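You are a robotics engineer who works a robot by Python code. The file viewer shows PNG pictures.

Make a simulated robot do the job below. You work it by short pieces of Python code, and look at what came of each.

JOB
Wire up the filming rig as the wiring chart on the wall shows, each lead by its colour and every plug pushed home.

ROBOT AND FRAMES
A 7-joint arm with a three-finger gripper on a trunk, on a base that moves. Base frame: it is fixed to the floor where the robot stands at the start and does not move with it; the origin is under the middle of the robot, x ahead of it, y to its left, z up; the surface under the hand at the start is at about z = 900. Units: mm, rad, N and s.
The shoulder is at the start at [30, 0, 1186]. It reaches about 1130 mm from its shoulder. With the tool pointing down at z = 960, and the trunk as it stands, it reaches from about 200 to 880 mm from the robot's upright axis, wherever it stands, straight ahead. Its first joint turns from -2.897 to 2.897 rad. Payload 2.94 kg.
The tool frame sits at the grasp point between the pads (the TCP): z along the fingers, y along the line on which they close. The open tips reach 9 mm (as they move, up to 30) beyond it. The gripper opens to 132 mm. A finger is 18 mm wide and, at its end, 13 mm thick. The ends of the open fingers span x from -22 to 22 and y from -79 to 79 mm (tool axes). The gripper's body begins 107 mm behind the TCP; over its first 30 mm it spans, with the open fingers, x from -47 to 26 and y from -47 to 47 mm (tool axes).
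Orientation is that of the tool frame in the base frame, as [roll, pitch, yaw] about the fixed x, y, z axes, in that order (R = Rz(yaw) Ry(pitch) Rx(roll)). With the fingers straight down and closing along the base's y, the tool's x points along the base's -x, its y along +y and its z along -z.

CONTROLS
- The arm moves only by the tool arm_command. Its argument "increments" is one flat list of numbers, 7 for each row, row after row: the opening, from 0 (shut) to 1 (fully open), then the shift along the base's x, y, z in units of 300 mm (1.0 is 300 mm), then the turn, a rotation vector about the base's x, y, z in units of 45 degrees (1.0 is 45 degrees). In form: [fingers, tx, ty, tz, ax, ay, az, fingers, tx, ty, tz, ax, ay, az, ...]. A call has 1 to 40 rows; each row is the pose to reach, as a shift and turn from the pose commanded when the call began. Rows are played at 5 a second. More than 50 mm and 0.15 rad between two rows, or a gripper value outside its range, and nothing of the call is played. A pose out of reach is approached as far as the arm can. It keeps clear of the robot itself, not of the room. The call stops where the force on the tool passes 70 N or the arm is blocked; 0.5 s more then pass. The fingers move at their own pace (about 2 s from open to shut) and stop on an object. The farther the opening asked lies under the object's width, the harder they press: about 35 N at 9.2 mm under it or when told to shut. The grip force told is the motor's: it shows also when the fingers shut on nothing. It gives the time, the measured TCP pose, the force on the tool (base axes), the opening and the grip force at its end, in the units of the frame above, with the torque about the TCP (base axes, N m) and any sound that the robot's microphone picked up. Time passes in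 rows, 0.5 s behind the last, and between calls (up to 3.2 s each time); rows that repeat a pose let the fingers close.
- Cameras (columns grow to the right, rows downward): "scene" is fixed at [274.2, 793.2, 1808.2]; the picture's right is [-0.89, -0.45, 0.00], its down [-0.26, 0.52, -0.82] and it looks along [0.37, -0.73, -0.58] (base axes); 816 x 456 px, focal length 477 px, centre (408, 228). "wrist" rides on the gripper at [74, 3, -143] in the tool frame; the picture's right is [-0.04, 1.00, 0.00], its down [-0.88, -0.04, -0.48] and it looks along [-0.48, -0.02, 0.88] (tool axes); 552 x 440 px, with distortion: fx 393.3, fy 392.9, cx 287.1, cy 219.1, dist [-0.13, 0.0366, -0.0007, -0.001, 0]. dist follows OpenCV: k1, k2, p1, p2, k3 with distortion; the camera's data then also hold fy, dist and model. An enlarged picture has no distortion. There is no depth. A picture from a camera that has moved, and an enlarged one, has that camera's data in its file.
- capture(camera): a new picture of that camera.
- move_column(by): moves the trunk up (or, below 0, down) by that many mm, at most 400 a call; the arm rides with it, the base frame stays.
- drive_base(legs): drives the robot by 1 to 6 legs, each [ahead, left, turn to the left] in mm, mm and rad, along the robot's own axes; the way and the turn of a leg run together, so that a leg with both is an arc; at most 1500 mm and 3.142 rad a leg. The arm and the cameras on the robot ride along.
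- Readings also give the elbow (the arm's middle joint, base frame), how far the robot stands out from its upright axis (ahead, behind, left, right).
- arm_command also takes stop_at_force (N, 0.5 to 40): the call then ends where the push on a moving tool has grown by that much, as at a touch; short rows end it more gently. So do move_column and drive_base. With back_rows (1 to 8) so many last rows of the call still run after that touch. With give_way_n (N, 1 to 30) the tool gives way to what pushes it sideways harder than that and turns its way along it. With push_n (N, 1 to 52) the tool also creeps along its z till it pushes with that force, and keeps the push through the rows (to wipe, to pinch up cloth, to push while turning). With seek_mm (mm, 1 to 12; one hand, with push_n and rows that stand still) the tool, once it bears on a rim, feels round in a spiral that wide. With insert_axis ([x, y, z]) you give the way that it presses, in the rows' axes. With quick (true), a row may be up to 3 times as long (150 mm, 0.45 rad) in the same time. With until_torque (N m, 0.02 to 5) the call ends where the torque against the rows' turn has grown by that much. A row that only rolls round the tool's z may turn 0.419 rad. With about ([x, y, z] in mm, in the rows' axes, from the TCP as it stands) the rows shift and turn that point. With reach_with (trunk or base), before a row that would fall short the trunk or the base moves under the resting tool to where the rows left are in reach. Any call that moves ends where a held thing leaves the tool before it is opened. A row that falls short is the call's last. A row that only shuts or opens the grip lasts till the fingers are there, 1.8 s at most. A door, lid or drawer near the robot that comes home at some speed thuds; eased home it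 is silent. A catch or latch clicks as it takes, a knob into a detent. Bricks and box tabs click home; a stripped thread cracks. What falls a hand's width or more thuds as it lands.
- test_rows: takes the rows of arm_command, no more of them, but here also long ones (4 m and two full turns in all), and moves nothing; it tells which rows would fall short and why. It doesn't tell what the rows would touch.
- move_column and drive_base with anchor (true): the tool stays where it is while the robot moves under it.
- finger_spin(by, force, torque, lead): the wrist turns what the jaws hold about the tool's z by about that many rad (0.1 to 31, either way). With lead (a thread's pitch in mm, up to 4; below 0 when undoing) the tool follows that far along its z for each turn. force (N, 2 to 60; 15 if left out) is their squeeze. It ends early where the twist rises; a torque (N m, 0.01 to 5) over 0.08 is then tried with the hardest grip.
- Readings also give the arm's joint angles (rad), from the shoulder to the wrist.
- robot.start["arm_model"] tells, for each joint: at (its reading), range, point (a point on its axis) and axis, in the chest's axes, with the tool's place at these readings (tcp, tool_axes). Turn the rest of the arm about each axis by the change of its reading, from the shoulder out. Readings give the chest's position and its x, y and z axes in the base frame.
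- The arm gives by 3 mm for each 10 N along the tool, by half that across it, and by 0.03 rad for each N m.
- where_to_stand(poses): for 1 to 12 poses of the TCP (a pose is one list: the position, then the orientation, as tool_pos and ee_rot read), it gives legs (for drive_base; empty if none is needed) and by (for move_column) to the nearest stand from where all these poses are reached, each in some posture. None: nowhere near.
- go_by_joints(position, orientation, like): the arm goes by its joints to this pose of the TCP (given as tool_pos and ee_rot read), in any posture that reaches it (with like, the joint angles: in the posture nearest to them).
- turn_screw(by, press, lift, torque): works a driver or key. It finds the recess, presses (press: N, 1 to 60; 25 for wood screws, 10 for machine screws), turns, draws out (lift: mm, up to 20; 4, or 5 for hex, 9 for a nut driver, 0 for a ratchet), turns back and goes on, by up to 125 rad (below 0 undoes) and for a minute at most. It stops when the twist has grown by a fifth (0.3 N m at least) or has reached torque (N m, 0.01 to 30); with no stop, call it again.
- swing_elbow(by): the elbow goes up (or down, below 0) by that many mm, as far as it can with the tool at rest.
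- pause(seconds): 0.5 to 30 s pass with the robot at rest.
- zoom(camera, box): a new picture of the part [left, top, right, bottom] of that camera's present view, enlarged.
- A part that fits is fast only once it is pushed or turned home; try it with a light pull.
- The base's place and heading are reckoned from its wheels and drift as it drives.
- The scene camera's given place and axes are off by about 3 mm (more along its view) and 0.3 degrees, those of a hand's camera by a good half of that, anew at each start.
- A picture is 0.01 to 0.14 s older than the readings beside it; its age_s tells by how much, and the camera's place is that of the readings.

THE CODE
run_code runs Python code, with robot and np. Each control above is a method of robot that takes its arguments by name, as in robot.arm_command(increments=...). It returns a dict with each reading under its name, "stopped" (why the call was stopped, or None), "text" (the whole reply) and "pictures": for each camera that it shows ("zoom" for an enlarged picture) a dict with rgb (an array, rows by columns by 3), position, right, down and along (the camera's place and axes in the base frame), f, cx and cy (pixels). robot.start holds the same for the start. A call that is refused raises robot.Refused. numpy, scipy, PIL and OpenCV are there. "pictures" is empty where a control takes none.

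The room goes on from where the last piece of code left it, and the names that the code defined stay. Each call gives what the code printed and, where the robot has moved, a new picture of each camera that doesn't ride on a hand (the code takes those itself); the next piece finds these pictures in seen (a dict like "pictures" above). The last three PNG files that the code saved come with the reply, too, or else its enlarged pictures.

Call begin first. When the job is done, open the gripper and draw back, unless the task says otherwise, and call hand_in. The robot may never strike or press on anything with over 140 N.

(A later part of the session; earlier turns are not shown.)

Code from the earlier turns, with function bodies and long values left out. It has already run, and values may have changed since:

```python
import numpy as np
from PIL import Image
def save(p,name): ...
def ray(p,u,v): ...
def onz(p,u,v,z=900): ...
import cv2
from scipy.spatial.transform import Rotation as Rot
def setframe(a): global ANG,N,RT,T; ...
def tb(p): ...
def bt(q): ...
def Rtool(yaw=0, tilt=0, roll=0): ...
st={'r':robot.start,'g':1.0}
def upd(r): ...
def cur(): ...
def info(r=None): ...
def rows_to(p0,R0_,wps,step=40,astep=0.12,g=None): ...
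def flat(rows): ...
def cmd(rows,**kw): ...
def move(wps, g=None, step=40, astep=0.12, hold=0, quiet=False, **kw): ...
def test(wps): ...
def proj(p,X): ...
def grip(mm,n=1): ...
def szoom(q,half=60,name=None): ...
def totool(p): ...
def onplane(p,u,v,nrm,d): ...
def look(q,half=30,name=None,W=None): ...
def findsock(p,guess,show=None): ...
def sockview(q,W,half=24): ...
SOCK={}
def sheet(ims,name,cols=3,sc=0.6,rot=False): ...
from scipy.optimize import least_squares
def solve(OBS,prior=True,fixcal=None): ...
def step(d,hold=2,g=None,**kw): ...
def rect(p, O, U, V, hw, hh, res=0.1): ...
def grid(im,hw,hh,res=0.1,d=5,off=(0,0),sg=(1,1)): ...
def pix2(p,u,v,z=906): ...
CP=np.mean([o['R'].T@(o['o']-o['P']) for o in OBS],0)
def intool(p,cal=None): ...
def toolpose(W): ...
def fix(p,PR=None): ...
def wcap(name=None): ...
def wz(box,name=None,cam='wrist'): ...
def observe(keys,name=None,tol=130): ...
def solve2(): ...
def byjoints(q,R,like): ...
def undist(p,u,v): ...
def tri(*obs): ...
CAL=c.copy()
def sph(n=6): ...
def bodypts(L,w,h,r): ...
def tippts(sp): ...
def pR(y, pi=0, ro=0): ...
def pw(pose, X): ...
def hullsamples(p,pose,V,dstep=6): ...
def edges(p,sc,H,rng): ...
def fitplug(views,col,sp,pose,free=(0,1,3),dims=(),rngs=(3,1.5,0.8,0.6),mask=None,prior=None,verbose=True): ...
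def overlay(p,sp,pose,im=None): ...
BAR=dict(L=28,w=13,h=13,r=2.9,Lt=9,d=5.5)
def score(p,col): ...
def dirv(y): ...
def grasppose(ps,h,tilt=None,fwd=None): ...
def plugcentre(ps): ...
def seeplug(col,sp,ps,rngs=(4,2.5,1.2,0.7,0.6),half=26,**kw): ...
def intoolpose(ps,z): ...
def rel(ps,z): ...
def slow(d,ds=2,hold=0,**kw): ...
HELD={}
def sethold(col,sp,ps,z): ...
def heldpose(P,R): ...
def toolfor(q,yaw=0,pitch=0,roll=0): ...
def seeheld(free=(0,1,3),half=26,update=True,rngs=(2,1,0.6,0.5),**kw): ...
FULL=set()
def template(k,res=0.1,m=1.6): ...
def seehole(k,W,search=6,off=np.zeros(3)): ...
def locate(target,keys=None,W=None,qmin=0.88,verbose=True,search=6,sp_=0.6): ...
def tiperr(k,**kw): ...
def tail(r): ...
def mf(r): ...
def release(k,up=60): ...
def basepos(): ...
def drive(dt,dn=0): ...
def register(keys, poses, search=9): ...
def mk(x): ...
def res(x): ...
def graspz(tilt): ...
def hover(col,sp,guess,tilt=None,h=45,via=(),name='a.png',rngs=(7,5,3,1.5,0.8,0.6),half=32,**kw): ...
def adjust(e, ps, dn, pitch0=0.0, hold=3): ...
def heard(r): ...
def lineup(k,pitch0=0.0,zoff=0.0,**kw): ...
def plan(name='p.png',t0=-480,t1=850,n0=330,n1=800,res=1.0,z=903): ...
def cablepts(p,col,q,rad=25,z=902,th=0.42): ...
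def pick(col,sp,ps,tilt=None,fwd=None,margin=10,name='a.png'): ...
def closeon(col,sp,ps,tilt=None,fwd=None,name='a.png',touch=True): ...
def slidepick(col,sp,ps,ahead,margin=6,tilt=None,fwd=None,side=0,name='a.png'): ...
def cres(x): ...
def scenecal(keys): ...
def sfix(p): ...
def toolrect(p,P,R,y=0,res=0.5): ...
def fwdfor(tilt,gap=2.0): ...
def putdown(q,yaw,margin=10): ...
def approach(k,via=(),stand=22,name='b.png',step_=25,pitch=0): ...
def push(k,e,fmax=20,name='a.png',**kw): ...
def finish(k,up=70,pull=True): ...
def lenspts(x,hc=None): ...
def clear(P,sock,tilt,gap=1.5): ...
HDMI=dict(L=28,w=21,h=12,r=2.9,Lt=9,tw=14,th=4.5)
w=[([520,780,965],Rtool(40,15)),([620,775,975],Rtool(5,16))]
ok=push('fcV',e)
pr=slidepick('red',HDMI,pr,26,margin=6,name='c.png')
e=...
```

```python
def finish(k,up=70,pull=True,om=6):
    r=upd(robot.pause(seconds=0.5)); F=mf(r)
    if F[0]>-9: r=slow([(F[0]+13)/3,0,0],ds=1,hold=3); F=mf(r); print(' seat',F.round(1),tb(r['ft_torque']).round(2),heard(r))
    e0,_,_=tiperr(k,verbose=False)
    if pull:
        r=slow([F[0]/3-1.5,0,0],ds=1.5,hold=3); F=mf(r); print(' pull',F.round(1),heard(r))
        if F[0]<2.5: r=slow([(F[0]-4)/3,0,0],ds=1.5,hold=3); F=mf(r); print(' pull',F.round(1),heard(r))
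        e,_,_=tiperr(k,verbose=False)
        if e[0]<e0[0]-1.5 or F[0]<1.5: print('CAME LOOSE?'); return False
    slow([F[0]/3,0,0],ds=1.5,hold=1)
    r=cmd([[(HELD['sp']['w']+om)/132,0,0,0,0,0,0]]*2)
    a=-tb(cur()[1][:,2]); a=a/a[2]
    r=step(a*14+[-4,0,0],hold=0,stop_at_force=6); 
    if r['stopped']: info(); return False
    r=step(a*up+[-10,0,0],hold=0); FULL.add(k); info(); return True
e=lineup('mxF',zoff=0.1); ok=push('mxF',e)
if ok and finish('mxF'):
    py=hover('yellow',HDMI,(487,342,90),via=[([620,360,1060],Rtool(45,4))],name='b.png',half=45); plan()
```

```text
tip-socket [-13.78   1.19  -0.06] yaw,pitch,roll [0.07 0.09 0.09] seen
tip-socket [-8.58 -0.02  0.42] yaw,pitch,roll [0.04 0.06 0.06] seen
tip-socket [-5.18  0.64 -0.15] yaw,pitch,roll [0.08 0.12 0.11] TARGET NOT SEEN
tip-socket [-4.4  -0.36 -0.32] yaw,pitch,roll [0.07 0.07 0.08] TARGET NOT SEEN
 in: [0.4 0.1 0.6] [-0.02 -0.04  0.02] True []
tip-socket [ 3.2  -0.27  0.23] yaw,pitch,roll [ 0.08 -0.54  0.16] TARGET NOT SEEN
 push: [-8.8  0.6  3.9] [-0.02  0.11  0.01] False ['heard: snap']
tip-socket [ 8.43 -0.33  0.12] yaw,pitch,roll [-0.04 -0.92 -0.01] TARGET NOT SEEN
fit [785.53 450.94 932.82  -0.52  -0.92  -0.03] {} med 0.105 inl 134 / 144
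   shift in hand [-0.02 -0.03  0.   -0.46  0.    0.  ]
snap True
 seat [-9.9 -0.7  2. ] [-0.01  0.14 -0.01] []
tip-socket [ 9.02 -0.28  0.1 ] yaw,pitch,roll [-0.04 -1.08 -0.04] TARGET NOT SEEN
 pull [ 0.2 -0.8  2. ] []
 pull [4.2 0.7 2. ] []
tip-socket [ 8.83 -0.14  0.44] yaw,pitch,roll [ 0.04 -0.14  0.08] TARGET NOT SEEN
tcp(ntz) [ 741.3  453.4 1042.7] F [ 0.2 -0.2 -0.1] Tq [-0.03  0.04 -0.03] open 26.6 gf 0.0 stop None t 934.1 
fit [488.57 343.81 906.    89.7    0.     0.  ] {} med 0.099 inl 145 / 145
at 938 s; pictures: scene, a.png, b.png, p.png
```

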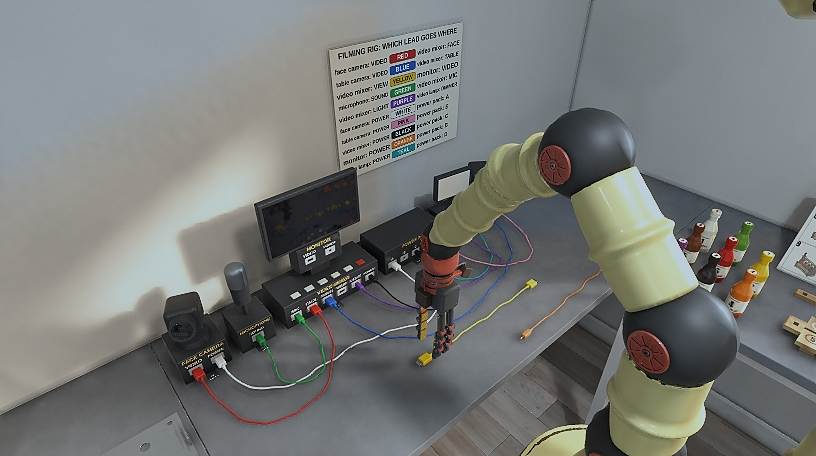

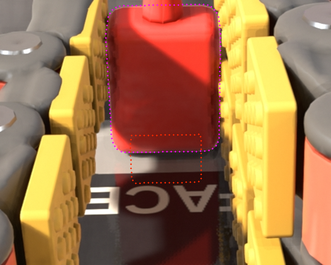

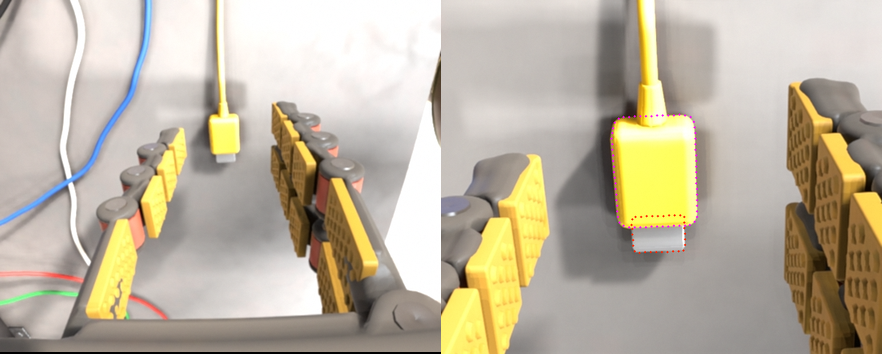

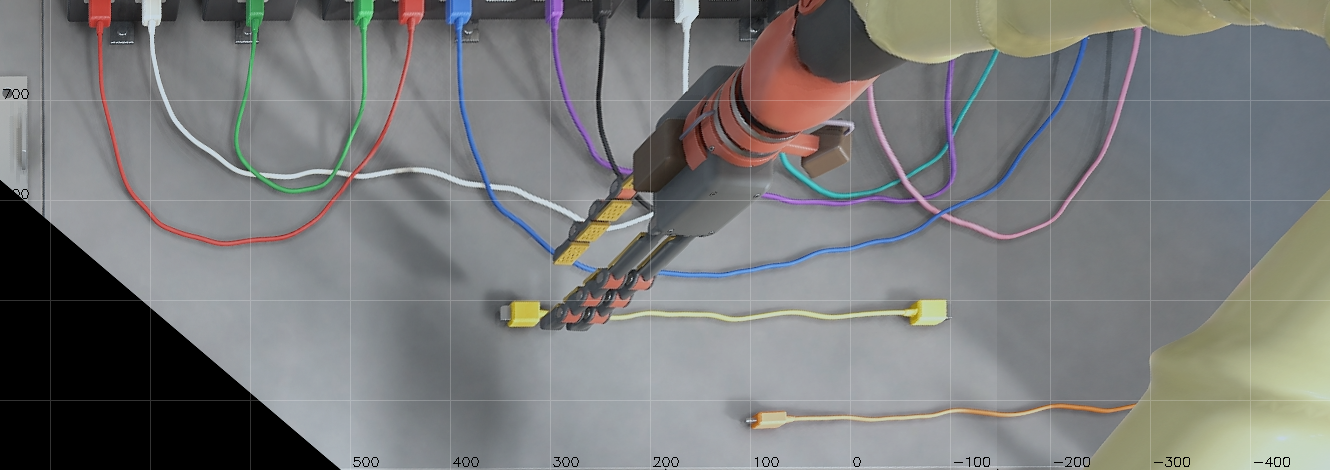

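```python
if pick('yellow',HDMI,py):
    step([0,0,25],hold=0)
    move([([455,480,956],Rtool(95,4)),([455,650,956],Rtool(90,4))],step=15,quiet=True)
    move([([560,560,1010],Rtool(45,4)),([660,420,1020],Rtool(5,4)),([728,362,1000],Rtool(0,4))],step=15,quiet=True)
    e=approach('mxV',stand=15,step_=15); plan(t0=-100,t1=800)
```

```text
rel [ 26.67   0.03 -41.38   0.17]
tcp(ntz) [491.1 317.7 929.9] F [1.  0.9 1. ] Tq [0.   0.02 0.  ] open 30.5 gf 0.1 stop stopped in row 6: the force on the tool changed by as much as was asked; the commanded pose now lies on the row's line, as far along as the tool got t 941.0 
 rel [ 26.39   0.89 -24.71   0.59]
tcp(ntz) [490.7 317.7 930. ] F [ 0.2 -0.4  2.8] Tq [-0.06  0.01  0.02] open 20.8 gf 35.2 stop None t 942.2 
fit [490.7  344.49 905.83  89.69  -0.01   0.01] {} med 0.058 inl 115 / 126
   shift in hand [ 0.85  0.64  0.   -0.63  0.    0.  ]
 rel [ 27.04   0.05 -24.72  -0.04]
tcp(ntz) [733.7 359.8 957.5] F [-0.9 -0.  -0.7] Tq [-0.02 -0.01  0.04] open 20.8 gf 35.4 stop None t 957.4 
   err [ 1.6 -0.1 -0.2] [-0.01  0.16  0.19]
fit [761.85 360.16 932.51  -0.31   0.11   0.  ] {} med 0.092 inl 112 / 117
   shift in hand [-0.01 -0.    0.   -0.1   0.    0.  ]
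   holes [('mxV', 0.98)]
   corr [ 0.32 -0.07  0.26] [-0.   -0.01 -0.  ] chi 0.5
tip-socket [-15.19   0.3    0.25] yaw,pitch,roll [-0.31  0.12  0.  ] seen
at 957 s; pictures: scene, a.png, b.png, p.png
```

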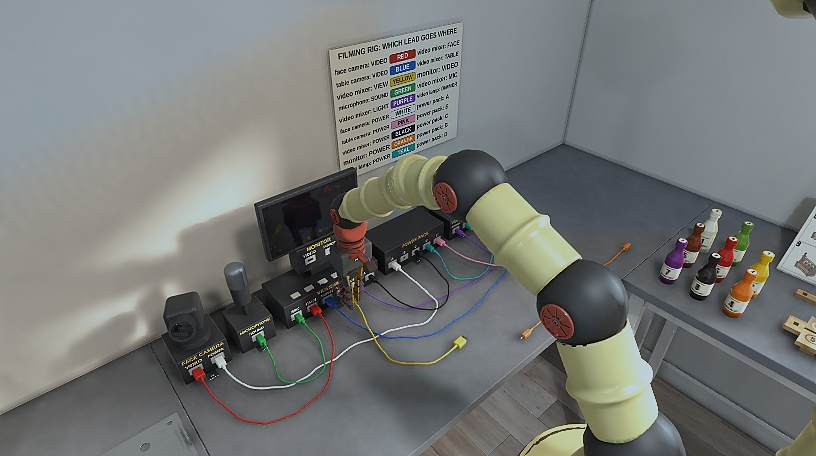

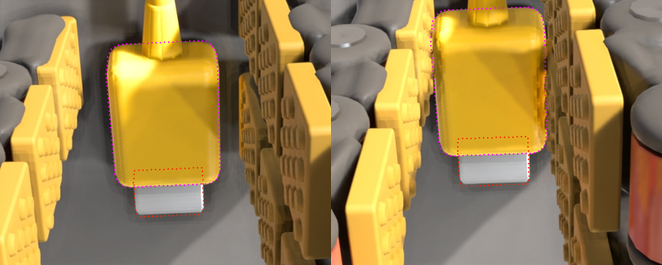

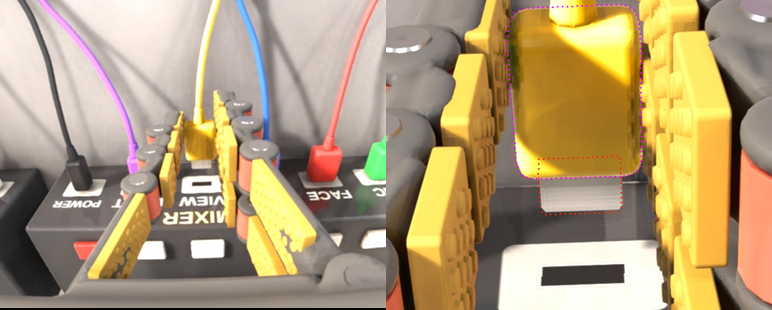

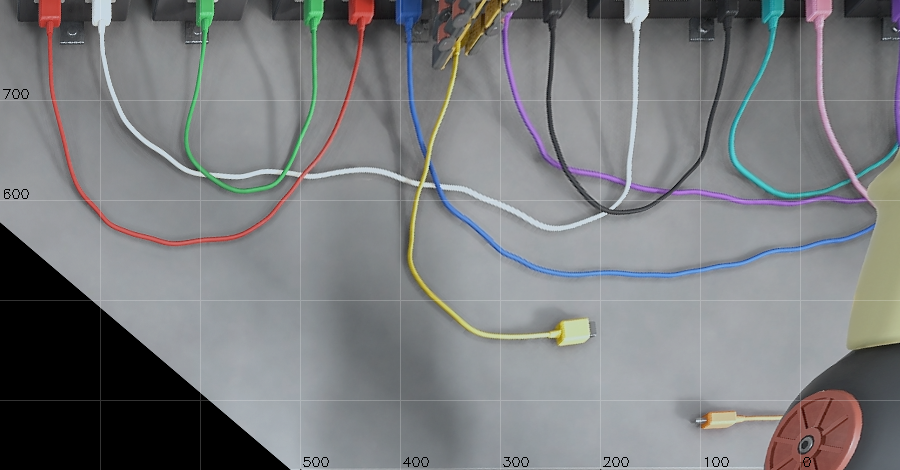

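```python
e=lineup('mxV',zoff=0.2); ok=push('mxV',e)
if ok and finish('mxV'):
    obs=[]
    for w in [([730,385,1090],Rtool(0,12)),([750,385,1110],Rtool(0,25)),([745,330,1100],Rtool(40,12)),([745,440,1100],Rtool(-40,12)),([760,385,1090],Rtool(0,12)),([720,385,1070],Rtool(0,30))]:
        t_=test(w)
        if 'every row' not in t_: print(t_); continue
        move(w,g=110/132,hold=4,quiet=True); W=wcap(); oo=[seehole(k,W,8) for k in('mnP','mnV')]; oo=[o for o in oo if o and o['q']>0.88]
        print([(o['k'],round(o['q'],2),(o['X']-SOCK[o['k']])[1:].round(1).tolist()) for o in oo]); obs.append((W['P'],W['R'],oo))
    def res(x):
        Sx=dict(mnP=x[:3]+[0,-x[3]/2,0],mnV=x[:3]+[0,x[3]/2,0]); out=[]
        for j,(P,R,oo) in enumerate(obs):
            v=x[4+6*j:10+6*j]; R2=Rot.from_rotvec(v[3:]).as_matrix()@R; o0=P+v[:3]+R2@(CP+CAL[:3])
            out+=[np.cross(bt(Sx[o['k']])-o0,R2@o['dt'])/0.08 for o in oo]+[v[:3]/0.55,v[3:]/0.0017]
        return np.concatenate(out)
    s=least_squares(res,np.r_[(SOCK['mnP']+SOCK['mnV'])/2,60,np.zeros(6*len(obs))],x_scale='jac'); print(s.x[:4].round(2),2*s.cost,SOCK['mnP'].round(2),SOCK['mnV'].round(2))
```

```text
tip-socket [-15.19   0.3    0.25] yaw,pitch,roll [-0.31  0.12  0.  ] seen
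tip-socket [-8.82 -0.61  0.52] yaw,pitch,roll [-0.27  0.09  0.04] seen
tip-socket [-4.3  -0.57  0.05] yaw,pitch,roll [-0.22  0.07  0.06] TARGET NOT SEEN
 in: [-2.7 -0.3  0. ] [-0.04  0.09 -0.03] True []
tip-socket [ 2.81  0.35 -0.42] yaw,pitch,roll [-0.31 -0.52 -0.02] TARGET NOT SEEN
 push: [-9.6 -1.8  2.5] [-0.08  0.13 -0.07] False ['heard: snap']
tip-socket [ 7.91  0.17 -0.51] yaw,pitch,roll [-0.38 -0.45 -0.08] TARGET NOT SEEN
 push: [-17.7  -2.7   4.8] [-0.03  0.25  0.02] False []
tip-socket [ 9.04  0.7  -0.31] yaw,pitch,roll [-0.23 -0.79 -0.06] TARGET NOT SEEN
fit [786.18 360.29 932.36  -0.66  -0.79  -0.06] {} med 0.08 inl 104 / 120
   shift in hand [-0.24 -0.19  0.   -0.43  0.    0.  ]
snap True
tip-socket [ 9.08  0.72 -0.36] yaw,pitch,roll [-0.23 -0.79 -0.06] TARGET NOT SEEN
 pull [ 0.3 -1.4 -0.4] []
 pull [ 4.4 -1.6 -3.1] []
tip-socket [ 8.76  0.75 -0.33] yaw,pitch,roll [-0.21  0.08 -0.  ] TARGET NOT SEEN
tcp(ntz) [ 738.7  359.  1043.6] F [-0.4  0.2  0.6] Tq [-0.    0.06  0.02] open 26.9 gf 0.1 stop None t 975.5 
[('mnP', 0.98, [0.2, 0.3]), ('mnV', 0.99, [0.4, 0.2])]
[('mnP', 0.98, [-0.5, 0.3]), ('mnV', 0.99, [-0.2, 0.2])]
[('mnP', 0.98, [-0.2, -0.6]), ('mnV', 0.99, [0.2, -0.7])]
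[('mnP', 0.98, [-0.3, 0.2]), ('mnV', 0.99, [-0.1, 0.2])]
[('mnP', 0.98, [0.3, -0.2]), ('mnV', 0.98, [0.4, -0.3])]
[('mnP', 0.98, [-0.2, 0.5]), ('mnV', 0.99, [0.1, 0.4])]
[ 837.25  382.71 1036.72   60.16] 4.856973057949427 [ 837.36  352.74 1036.57] [ 837.36  412.74 1036.57]
at 988 s; pictures: scene, a.png
```

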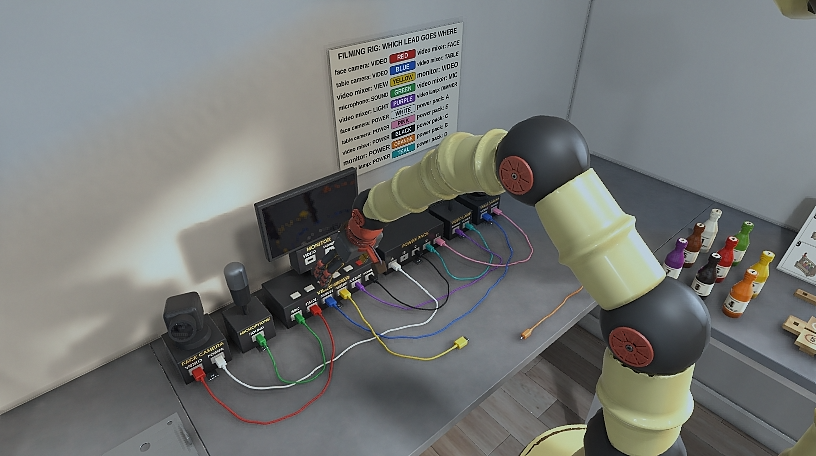

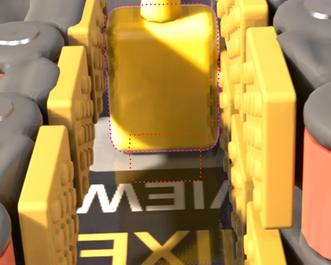

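```python
move(([640,340,1090],Rtool(-20,12)),quiet=True)
py=hover('yellow',HDMI,(470,218,-86),via=[([500,270,1050],Rtool(-70,12))],tilt=12,name=None,half=50,rngs=(12,8,5,3,1.5,.8,.6))
if pick('yellow',HDMI,py,tilt=12,fwd=fwdfor(12)):
    step([0,0,70],hold=0)
    r=move([([570,300,1060],Rtool(-50,12)),([700,390,1075],Rtool(-5,13))],step=15,quiet=True)
    e=approach('mnV',stand=22,step_=15,pitch=1); szoom([790,390,1040],110,'s.png')
```

```text
fit [468.79 216.79 906.   -91.32   0.     0.  ] {} med 0.07 inl 82 / 86
 rel [ 30.12   1.16 -43.04  -0.76]
 rel [ 30.15  -0.07 -43.18  -1.08]
tcp(ntz) [471.6 247.8 934. ] F [-0.   0.1  0.2] Tq [ 0.02 -0.06 -0.01] open 30.9 gf 0.4 stop stopped in row 5: the force on the tool changed by as much as was asked; the commanded pose now lies on the row's line, as far along as the tool got t 996.4 
 rel [ 30.32  -0.42 -27.18  -0.7 ]
tcp(ntz) [471.2 248.2 933.8] F [-0.8  0.2  0.2] Tq [ 0.01 -0.02  0.  ] open 21.0 gf 35.7 stop None t 997.8 
fit [468.58 216.5  906.29 -93.05  -0.07  -0.1 ] {} med 0.06 inl 102 / 128
   shift in hand [-0.08 -0.9   0.   -0.59  0.    0.  ]
 rel [ 31.19  -0.54 -27.22  -1.32]
tcp(ntz) [ 777.2  411.  1061.7] F [-0.1 -0.8 -0.8] Tq [-0.01 -0.02  0.  ] open 21.2 gf 34.4 stop None t 1005.3 
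   err [-2.5  1.5  1.3] [-0.09  0.06  0.23]
fit [ 808.86  410.92 1035.98   -0.85    1.12    0.11] {} med 0.061 inl 108 / 114
   shift in hand [-0.33 -0.12  0.   -0.56  0.    0.  ]
   holes [('mnP', 0.4), ('mnV', 0.99)]
   corr [-0.45  0.4  -0.49] [0.01 0.03 0.02] chi 1.8
tip-socket [-19.96  -1.53  -0.92] yaw,pitch,roll [-0.83  1.09  0.11] seen
at 1005 s; pictures: scene, a.png, b.png, s.png
```

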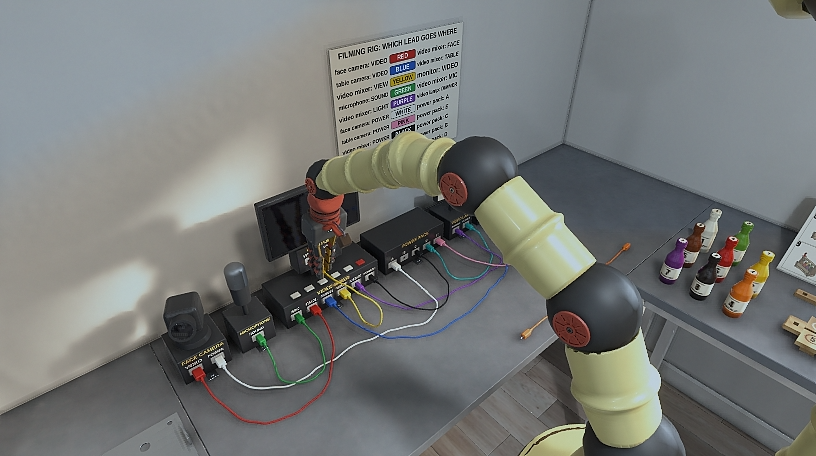

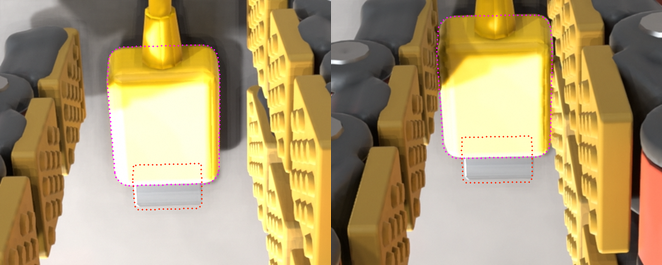

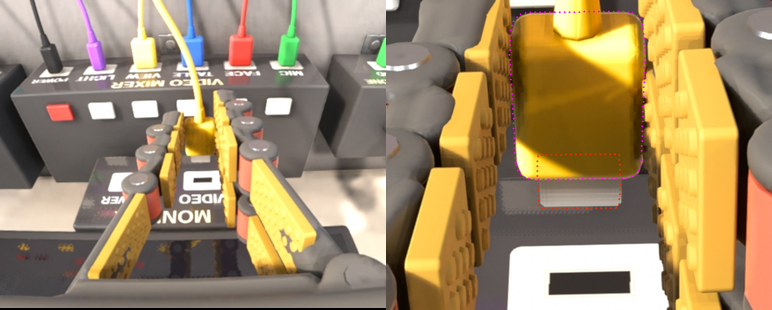

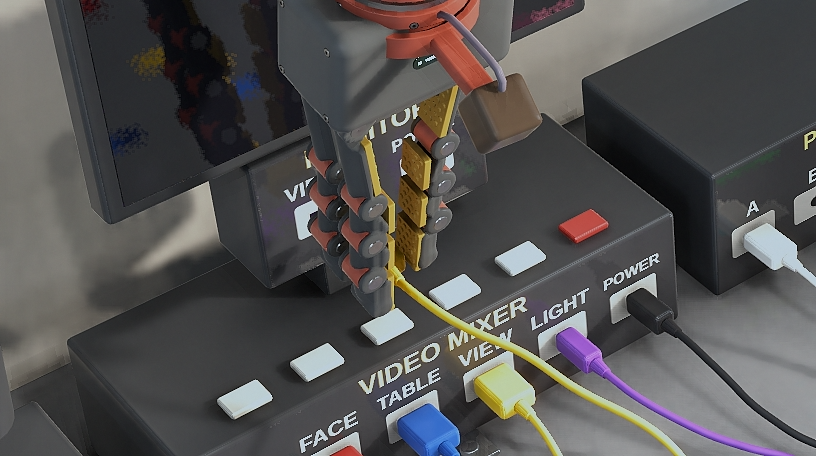

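```python
P,R=cur(); ps=heldpose(P,R); ps[3]+=0.7; ps[1]+=0.1; HELD['Pt']=R.T@(bt(ps[:3])-P); HELD['Rt']=R.T@RT@pR(*ps[3:6])
e=lineup('mnV',pitch0=1,zoff=0.2); ok=push('mnV',e)
if ok and finish('mnV',up=50):
    move(([680,340,1130],Rtool(10,10)),quiet=True)
    move(([520,200,1080],Rtool(50,6)),quiet=True); plan(t0=-520)
```

```text
tip-socket [-19.96  -1.32  -0.92] yaw,pitch,roll [-0.13  1.09  0.11] seen
tip-socket [-10.26   0.35   1.02] yaw,pitch,roll [-0.11  1.09  0.11] seen
tip-socket [-5.28 -0.05  0.97] yaw,pitch,roll [-0.13  1.14  0.19] seen
tip-socket [-3.93  0.09 -0.61] yaw,pitch,roll [-0.18  1.09  0.1 ] seen
tip-socket [-3.78 -0.56  0.3 ] yaw,pitch,roll [-0.13  1.13  0.1 ] seen
 in: [-0.3 -0.1  0.1] [-0.03 -0.02 -0.01] True []
tip-socket [ 2.62 -0.03  0.54] yaw,pitch,roll [-0.2   0.64  0.04] TARGET NOT SEEN
 push: [-9.3 -0.9  4. ] [-0.01  0.12 -0.01] False ['heard: snap']
tip-socket [8.56 0.27 0.47] yaw,pitch,roll [-0.28  0.31 -0.07] TARGET NOT SEEN
fit [ 836.84  412.42 1037.18   -0.87    0.31   -0.09] {} med 0.098 inl 103 / 111
   shift in hand [-0.01 -0.02  0.   -0.57  0.    0.  ]
snap True
 seat [-11.9  -1.    4.1] [-0.02  0.17 -0.02] []
tip-socket [8.63 0.23 0.5 ] yaw,pitch,roll [-0.27  0.05 -0.02] TARGET NOT SEEN
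 pull [-0.   1.9  1.3] []
 pull [5.3 1.9 0.2] []
tip-socket [8.51 0.2  0.54] yaw,pitch,roll [-0.05  0.91  0.14] TARGET NOT SEEN
tcp(ntz) [ 775.6  410.8 1126.8] F [ 0.4  0.4 -0.8] Tq [ 0.01  0.   -0.02] open 26.7 gf 0.1 stop None t 1023.4
at 1028 s; pictures: scene, a.png, p.png
```

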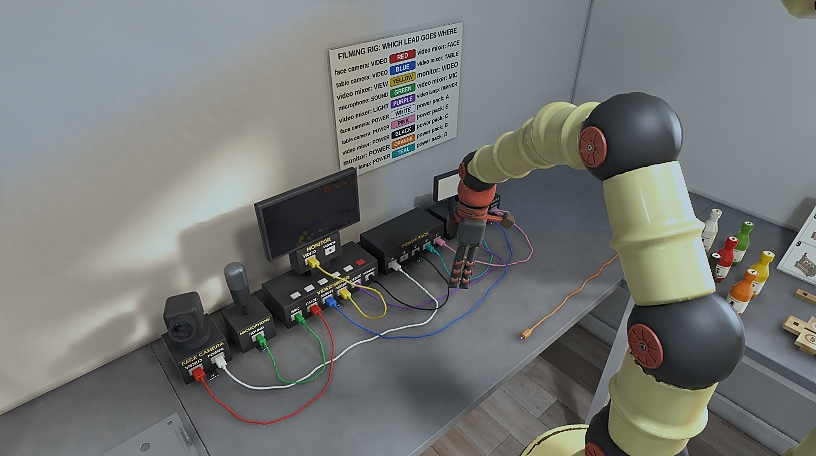

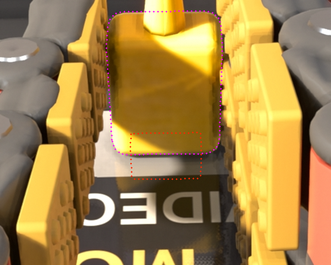

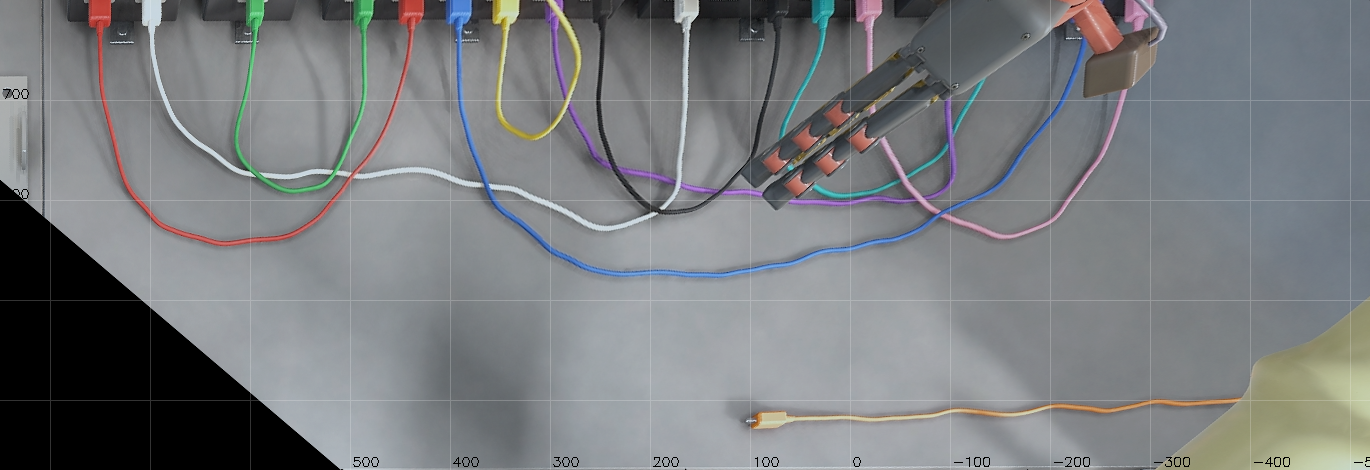

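```python
po=hover('orange',BAR,(380,98,92),via=[([420,100,1040],Rtool(85,12))],tilt=12,name=None,half=45,rngs=(10,8,5,3,1.5,.8,.6))
print(st['r']['joint angles'])
if pick('orange',BAR,po,tilt=12,fwd=fwdfor(12)):
    step([0,0,25],hold=0)
    move([([440,250,960],Rtool(85,12)),([445,450,960],Rtool(90,12))],step=15,quiet=True)
    move([([445,640,960],Rtool(90,12))],step=15,quiet=True)
    move([([560,520,1060],Rtool(40,12)),([680,380,1100],Rtool(5,13))],step=15,quiet=True)
    e=approach('mnP',via=[([760,353,1075],Rtool(0,13))],stand=22,step_=15,pitch=1); plan(t0=-200,t1=800)
```

```text
fit [381.11 101.15 906.5   92.85   0.     0.  ] {} med 0.108 inl 102 / 115
[1.18, 0.11, 0.651, 1.688, 0.197, 0.852, -2.522]
 rel [ 29.37  -0.99 -45.62   0.55]
 rel [ 27.58  -1.06 -26.68  -0.12]
tcp(ntz) [383.5  71.3 934.2] F [0.5 0.6 0.1] Tq [-0.   -0.04  0.  ] open 22.9 gf 0.2 stop stopped in row 4: the force on the tool changed by as much as was asked; the commanded pose now lies on the row's line, as far along as the tool got t 1036.0 
 rel [ 30.    -0.16 -26.68  -0.15]
tcp(ntz) [382.1  72.2 933.9] F [ 0.2 -0.2  0.1] Tq [ 0.01 -0.01 -0.02] open 13.2 gf 34.9 stop None t 1037.2 
fit [381.11 101.78 906.63  91.91  -0.25  -0.36] {} med 0.081 inl 95 / 102
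   shift in hand [ 0.12  0.25  0.   -0.98  0.    0.  ]
 rel [ 30.13  -0.5  -26.81  -1.21]
tcp(ntz) [ 776.4  353.  1060. ] F [-0.  -0.2 -0.7] Tq [-0.06 -0.02 -0.03] open 12.7 gf 34.2 stop None t 1056.4 
   err [-0.8 -0.6  2.6] [-0.41  0.14  0.38]
fit [ 807.74  353.49 1033.88   -0.73    1.17    0.45] {} med 0.094 inl 78 / 99
   shift in hand [-0.03 -0.14  0.   -0.31  0.    0.  ]
   holes [('mnP', 0.98)]
   corr [ 0.35 -0.93  0.39] [-0.01 -0.02 -0.04] chi 3.3
tip-socket [-20.26  -0.32  -2.09] yaw,pitch,roll [-0.77  1.2   0.44] seen
at 1056 s; pictures: scene, a.png, b.png, p.png
```

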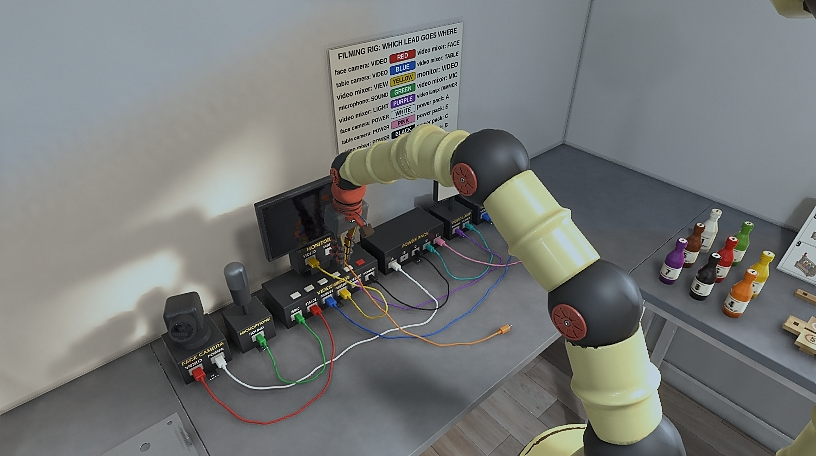

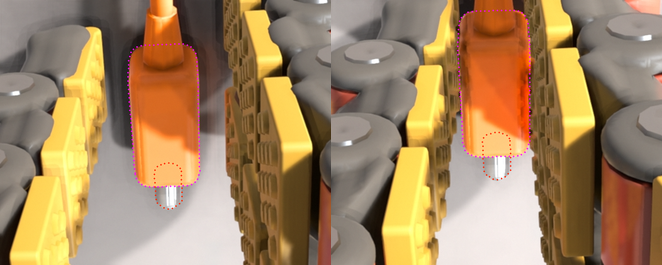

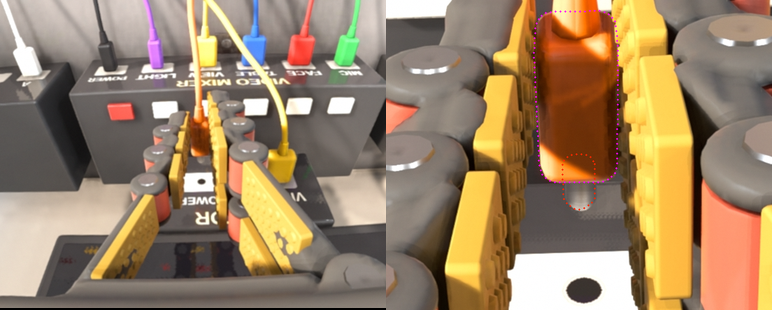

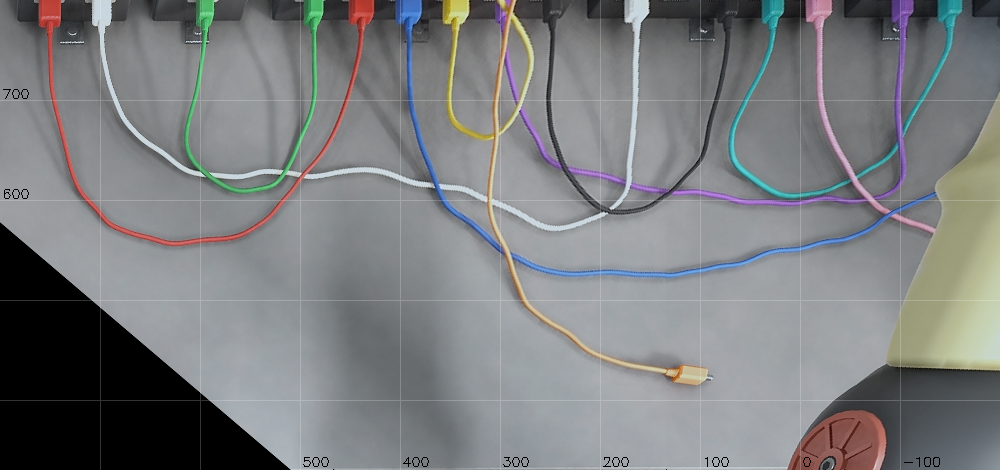

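```python
e=lineup('mnP',pitch0=1,zoff=0.3); ok=push('mnP',e)
if ok and finish('mnP',up=50):
    move(([660,300,1130],Rtool(-20,8)),quiet=True)
    po=hover('orange',BAR,(426,112,-100),via=[([470,170,1060],Rtool(-80,4))],name='b.png',half=55,rngs=(14,10,6,3,1.5,.8,.6))
```

```text
tip-socket [-20.26  -0.32  -2.09] yaw,pitch,roll [-0.77  1.2   0.44] seen
tip-socket [-9.35 -0.12  0.67] yaw,pitch,roll [0.3  1.06 0.53] seen
tip-socket [-6.18 -0.41  2.08] yaw,pitch,roll [0.29 1.08 0.52] seen
tip-socket [-3.09  0.43 -0.7 ] yaw,pitch,roll [0.26 1.01 0.5 ] TARGET NOT SEEN
tip-socket [-2.46 -0.3  -0.26] yaw,pitch,roll [0.31 0.97 0.51] TARGET NOT SEEN
 in: [-3.4 -1.2  1.1] [-0.05  0.07 -0.08] True []
tip-socket [ 2.55 -0.18  0.03] yaw,pitch,roll [0.08 0.46 0.31] TARGET NOT SEEN
 push: [-8.9 -2.   2.4] [-0.07  0.18 -0.06] False ['heard: snap']
tip-socket [ 8.31 -0.03 -0.8 ] yaw,pitch,roll [0.01 0.19 0.34] TARGET NOT SEEN
fit [ 836.65  352.9  1035.74    0.33    0.19    0.34] {} med 0.105 inl 83 / 95
   shift in hand [-0.02  0.19  0.    0.31  0.    0.  ]
snap True
tip-socket [ 8.31 -0.03 -0.8 ] yaw,pitch,roll [0.01 0.19 0.34] TARGET NOT SEEN
 pull [ 3.5 -0.5 -0.8] []
tip-socket [ 8.74 -0.84 -0.97] yaw,pitch,roll [0.13 0.78 0.43] TARGET NOT SEEN
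tcp(ntz) [ 776.5  353.4 1128.8] F [ 0.8 -0.7 -0.2] Tq [0.02 0.03 0.02] open 18.9 gf 0.1 stop None t 1072.7 
fit [ 423.16  103.72  906.5  -108.18    0.      0.  ] {} med 0.132 inl 67 / 105
at 1079 s; pictures: scene, a.png, b.png
```

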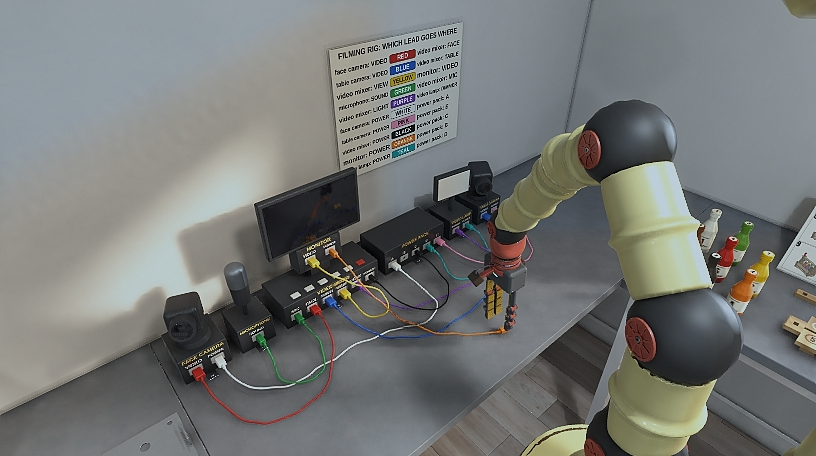

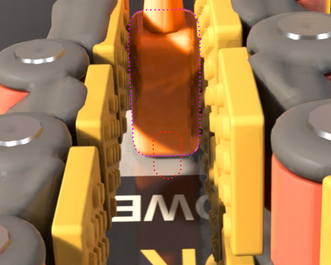

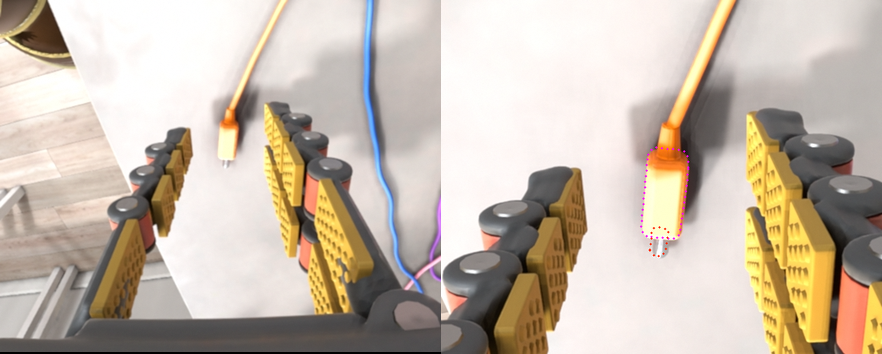

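```python
if pick('orange',BAR,po,margin=11):
    step([0,0,70],hold=0)
    move([([560,120,1030],Rtool(-60,4)),([722,140,1010],Rtool(-3,4))],step=15,quiet=True)
    e=approach('ppB',via=[([735,142,985],Rtool(0,4))],stand=15,step_=15)
```

```text
rel [ 24.98  -0.57 -43.13   1.35]
 rel [ 27.57   0.42 -43.74   1.66]
 rel [ 25.99   0.25 -42.8    1.57]
tcp(ntz) [431.2 128.4 931.6] F [ 0.   0.2 -0.4] Tq [0.02 0.03 0.01] open 23.7 gf 0.0 stop stopped in row 6: the force on the tool changed by as much as was asked; the commanded pose now lies on the row's line, as far along as the tool got t 1083.6 
 rel [ 25.75   0.3  -24.21   1.68]
tcp(ntz) [432.5 127.8 930.4] F [-0.8  0.4  0.3] Tq [-0.02 -0.03  0.  ] open 12.8 gf 34.6 stop None t 1084.8 
fit [ 423.14  102.67  906.11 -109.44    0.04   -0.12] {} med 0.102 inl 86 / 101
   shift in hand [-0.87 -0.33  0.   -2.63  0.    0.  ]
 rel [ 26.36  -0.47 -24.2   -0.96]
tcp(ntz) [735.5 141.9 957.9] F [0.2 0.8 1.1] Tq [0.03 0.   0.  ] open 12.8 gf 34.9 stop None t 1092.7 
   err [ 0.6 -0.  -1.2] [ 0.07 -0.22  0.31]
fit [762.63 141.43 933.56  -1.08  -0.28  -0.1 ] {} med 0.063 inl 100 / 101
   shift in hand [ 0.14 -0.08  0.   -0.76  0.    0.  ]
   holes [('ppB', 0.96)]
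   corr [0.37 0.19 0.29] [ 0.   -0.02  0.01] chi 0.7
tip-socket [-14.47  -0.43   1.34] yaw,pitch,roll [-1.07 -0.27 -0.09] seen
at 1093 s; pictures: scene, a.png, b.png
```

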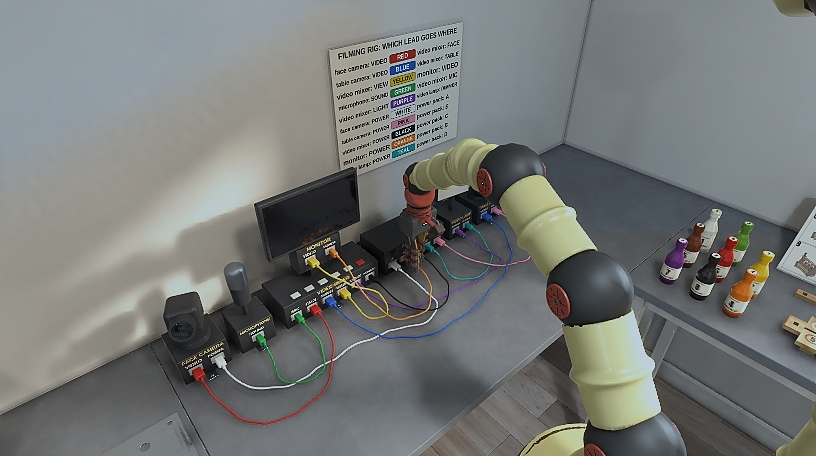

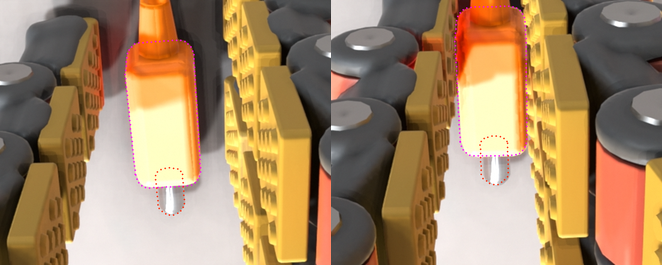

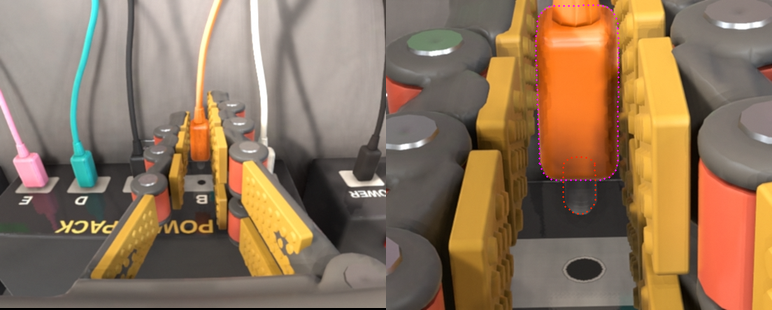

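```python
e=lineup('ppB',zoff=0.3); ok=push('ppB',e)
if ok: finish('ppB')
```

```text
tip-socket [-14.47  -0.43   1.34] yaw,pitch,roll [-1.07 -0.27 -0.09] seen
tip-socket [-8.76 -0.3   0.47] yaw,pitch,roll [ 0.23 -0.26 -0.05] seen
tip-socket [-4.8  -0.16 -1.58] yaw,pitch,roll [ 0.29 -0.26 -0.02] seen
tip-socket [-3.69  0.45  0.36] yaw,pitch,roll [ 0.12 -0.35 -0.1 ] TARGET NOT SEEN
 in: [-0.1 -0.1 -0.6] [ 0.01  0.02 -0.02] True []
tip-socket [ 4.59 -0.67  0.29] yaw,pitch,roll [ 0.17 -0.84 -0.06] TARGET NOT SEEN
 push: [-8.7 -0.6  2.3] [-0.02  0.14 -0.04] False ['heard: snap']
tip-socket [ 8.68 -0.81 -0.92] yaw,pitch,roll [ 0.19 -1.29  0.05] TARGET NOT SEEN
fit [785.84 141.01 931.76   0.07  -1.29   0.05] {} med 0.077 inl 94 / 98
   shift in hand [-0.32 -0.04  0.   -0.12  0.    0.  ]
snap True
 seat [-10.3  -1.2   2.6] [-0.01  0.11 -0.05] []
tip-socket [ 8.37 -0.54 -0.82] yaw,pitch,roll [ 0.1  -1.35  0.1 ] TARGET NOT SEEN
 pull [2.6 1.3 0.5] []
tip-socket [ 8.14 -0.19 -0.25] yaw,pitch,roll [ 0.36 -0.73  0.12] TARGET NOT SEEN
tcp(ntz) [ 740.1  139.9 1042.2] F [-0.3 -0.6  0. ] Tq [0.01 0.02 0.  ] open 18.7 gf 0.1 stop None t 1107.9
at 1108 s; pictures: scene, a.png
```

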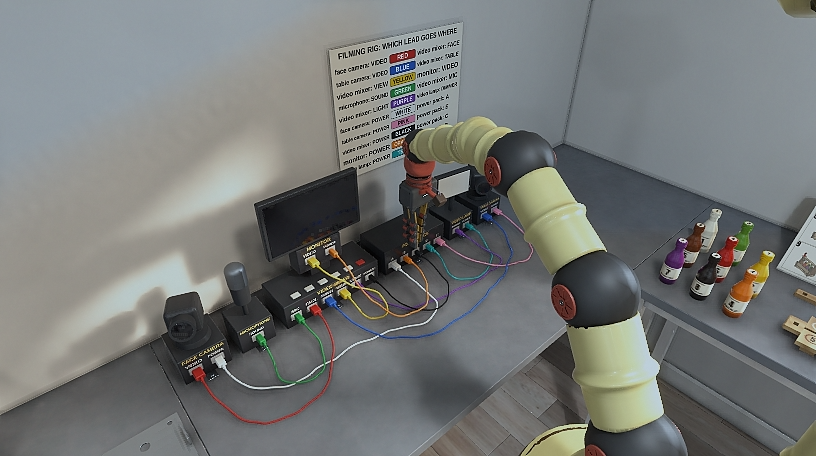

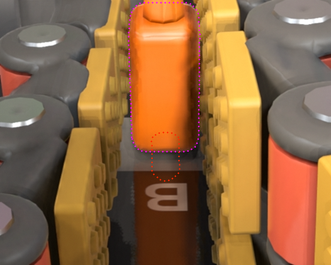

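```python
WIRE=dict(fcV='red',fcP='white',mcS='green',mxM='green',mxF='red',mxT='blue',mxV='yellow',mxL='purple',mxP='black',mnV='yellow',mnP='orange',ppA='white',ppB='orange',ppC='black',ppD='teal',ppE='pink',lpD='purple',lpP='teal',tcV='blue',tcP='pink')
tiles={}
def gapview(keys):
    W=wcap()
    for k in keys:
        s=SOCK[k]+[-12,0,0]; z=look(s,32,None,W); im=rect(z,s,[0,-1,0],[-1,0,0],22,24,0.16); im=(255*(im/255.)**0.75).astype(np.uint8)
        cv2.putText(im,k,(4,im.shape[0]-6),0,0.6,(255,255,255),2); tiles[k]=im
move(([700,150,1170],Rtool(-40,0)),g=1,quiet=True)
for q,yaw,keys in [([745,0,1160],-90,['lpD','lpP','tcV','tcP']),([745,180,1140],-90,['ppA','ppB','ppC','ppD','ppE']),([745,470,1140],-90,['mxF','mxT','mxV','mxL','mxP']),([760,440,1170],-90,['mnV','mnP'])]:
    w=(q,Rtool(yaw,0)); t_=test(w)
    if 'every row' not in t_: print(q,t_); continue
    move(w,hold=3,quiet=True); gapview(keys)
move(([700,480,1170],Rtool(0,0)),quiet=True)
w=([745,540,1160],Rtool(90,0)); print(test(w)); move(w,hold=3,quiet=True); gapview(['mxM','mcS','fcP','fcV'])
sheet([tiles[k] for k in WIRE if k in tiles][:10],'a.png',5,1); sheet([tiles[k] for k in WIRE if k in tiles][10:],'b.png',5,1)
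```

```text
every row is in reach
at 1127 s; pictures: scene, a.png, b.png
```

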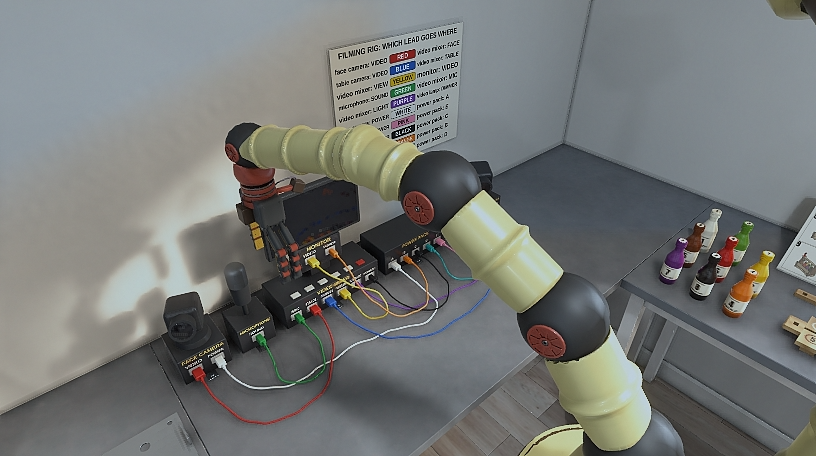

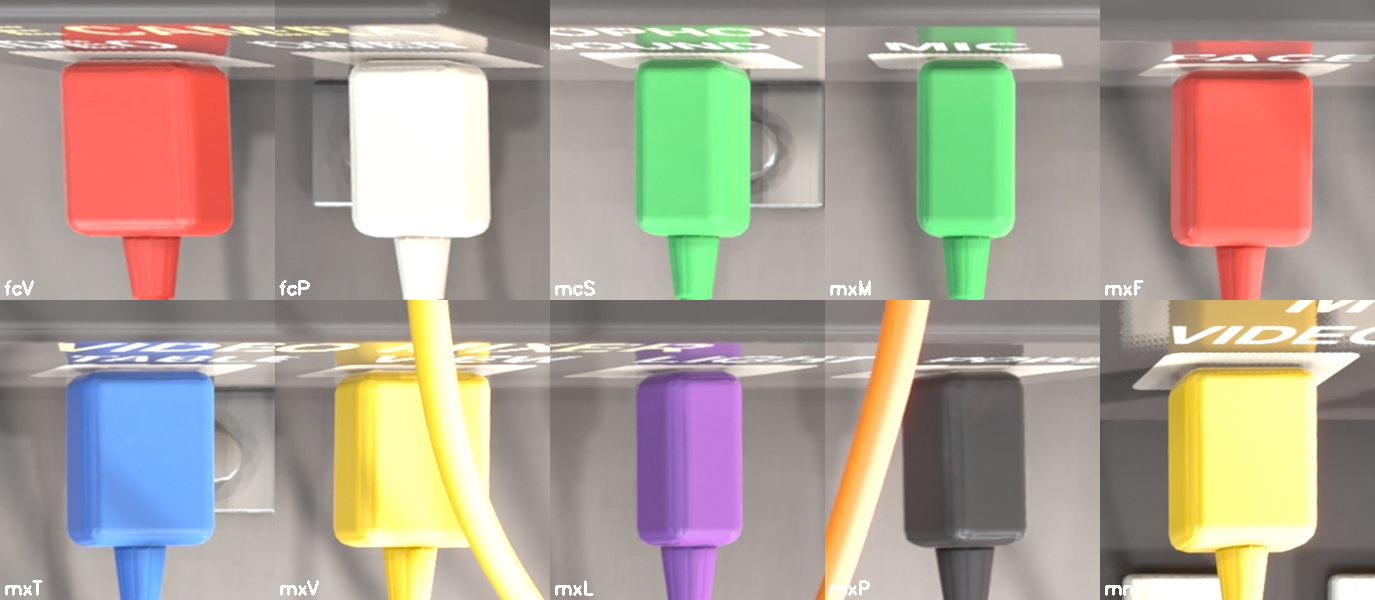

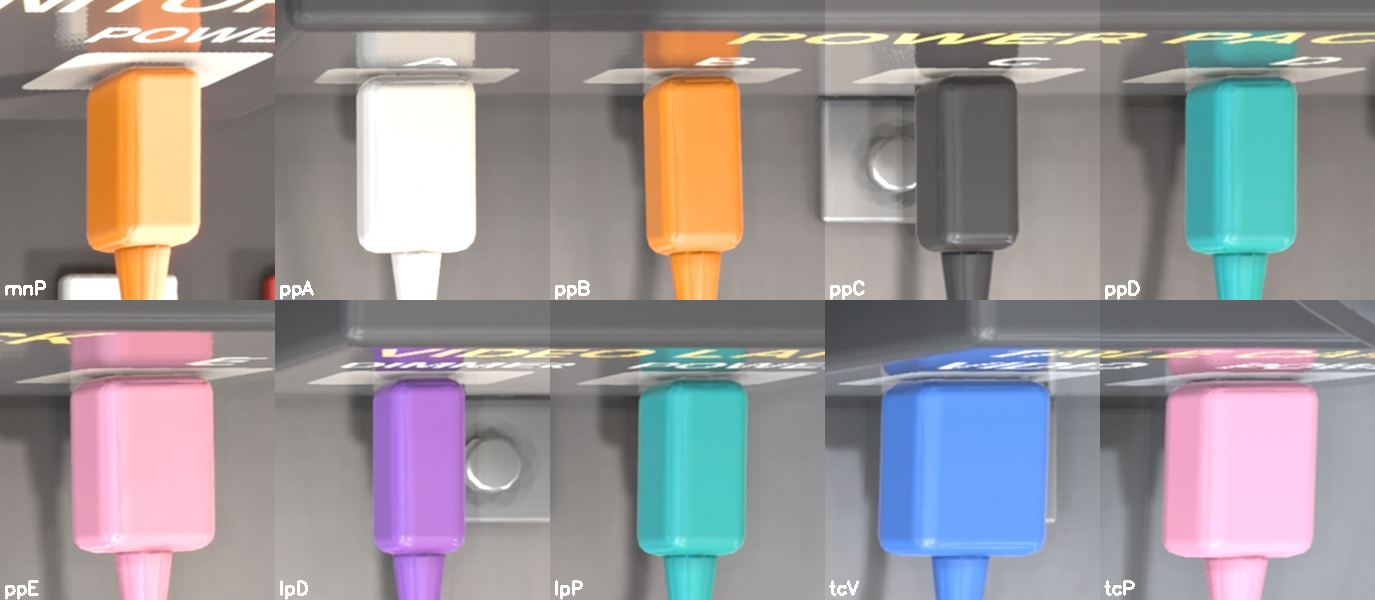

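```python
move([([640,480,1200],Rtool(40,0)),([430,250,1240],Rtool(0,0))],g=1,hold=2)
move([([380,60,1240],Rtool(0,0))],hold=2)
upd(robot.pause(seconds=3)); print(tail(st['r']))
z=wz([320,15,480,180],None,'scene')
src=np.float32([[212,97],[581,18],[563,338],[247,460]]); M=cv2.getPerspectiveTransform(src,np.float32([[0,0],[640,0],[640,560],[0,560]]))
Image.fromarray(cv2.warpPerspective(np.asarray(z['rgb']).astype(np.uint8),M,(640,560))).save('a.png')
wz([160,225,400,400],'b.png','scene'); wz([350,170,550,320],'c.png','scene');
```

```text
tcp(ntz) [ 430.3  249.8 1240. ] F [-0.6  1.1 -1. ] Tq [-0.03 -0.    0.  ] open 131.9 gf 0.0 stop None t 1130.6 
   err [-0.3  0.2  0. ] [-0.09  0.29  0.15]
tcp(ntz) [ 381.7   60.4 1242.6] F [ 0.3  0.4 -0.2] Tq [ 0.   -0.03 -0.02] open 131.9 gf 0.2 stop None t 1132.2 
   err [-1.7 -0.4 -2.6] [-0.15  0.11 -0.02]
['mean force: [-0.07, 0.03, 0.11]']
at 1135 s; pictures: scene, a.png, b.png, c.png
```

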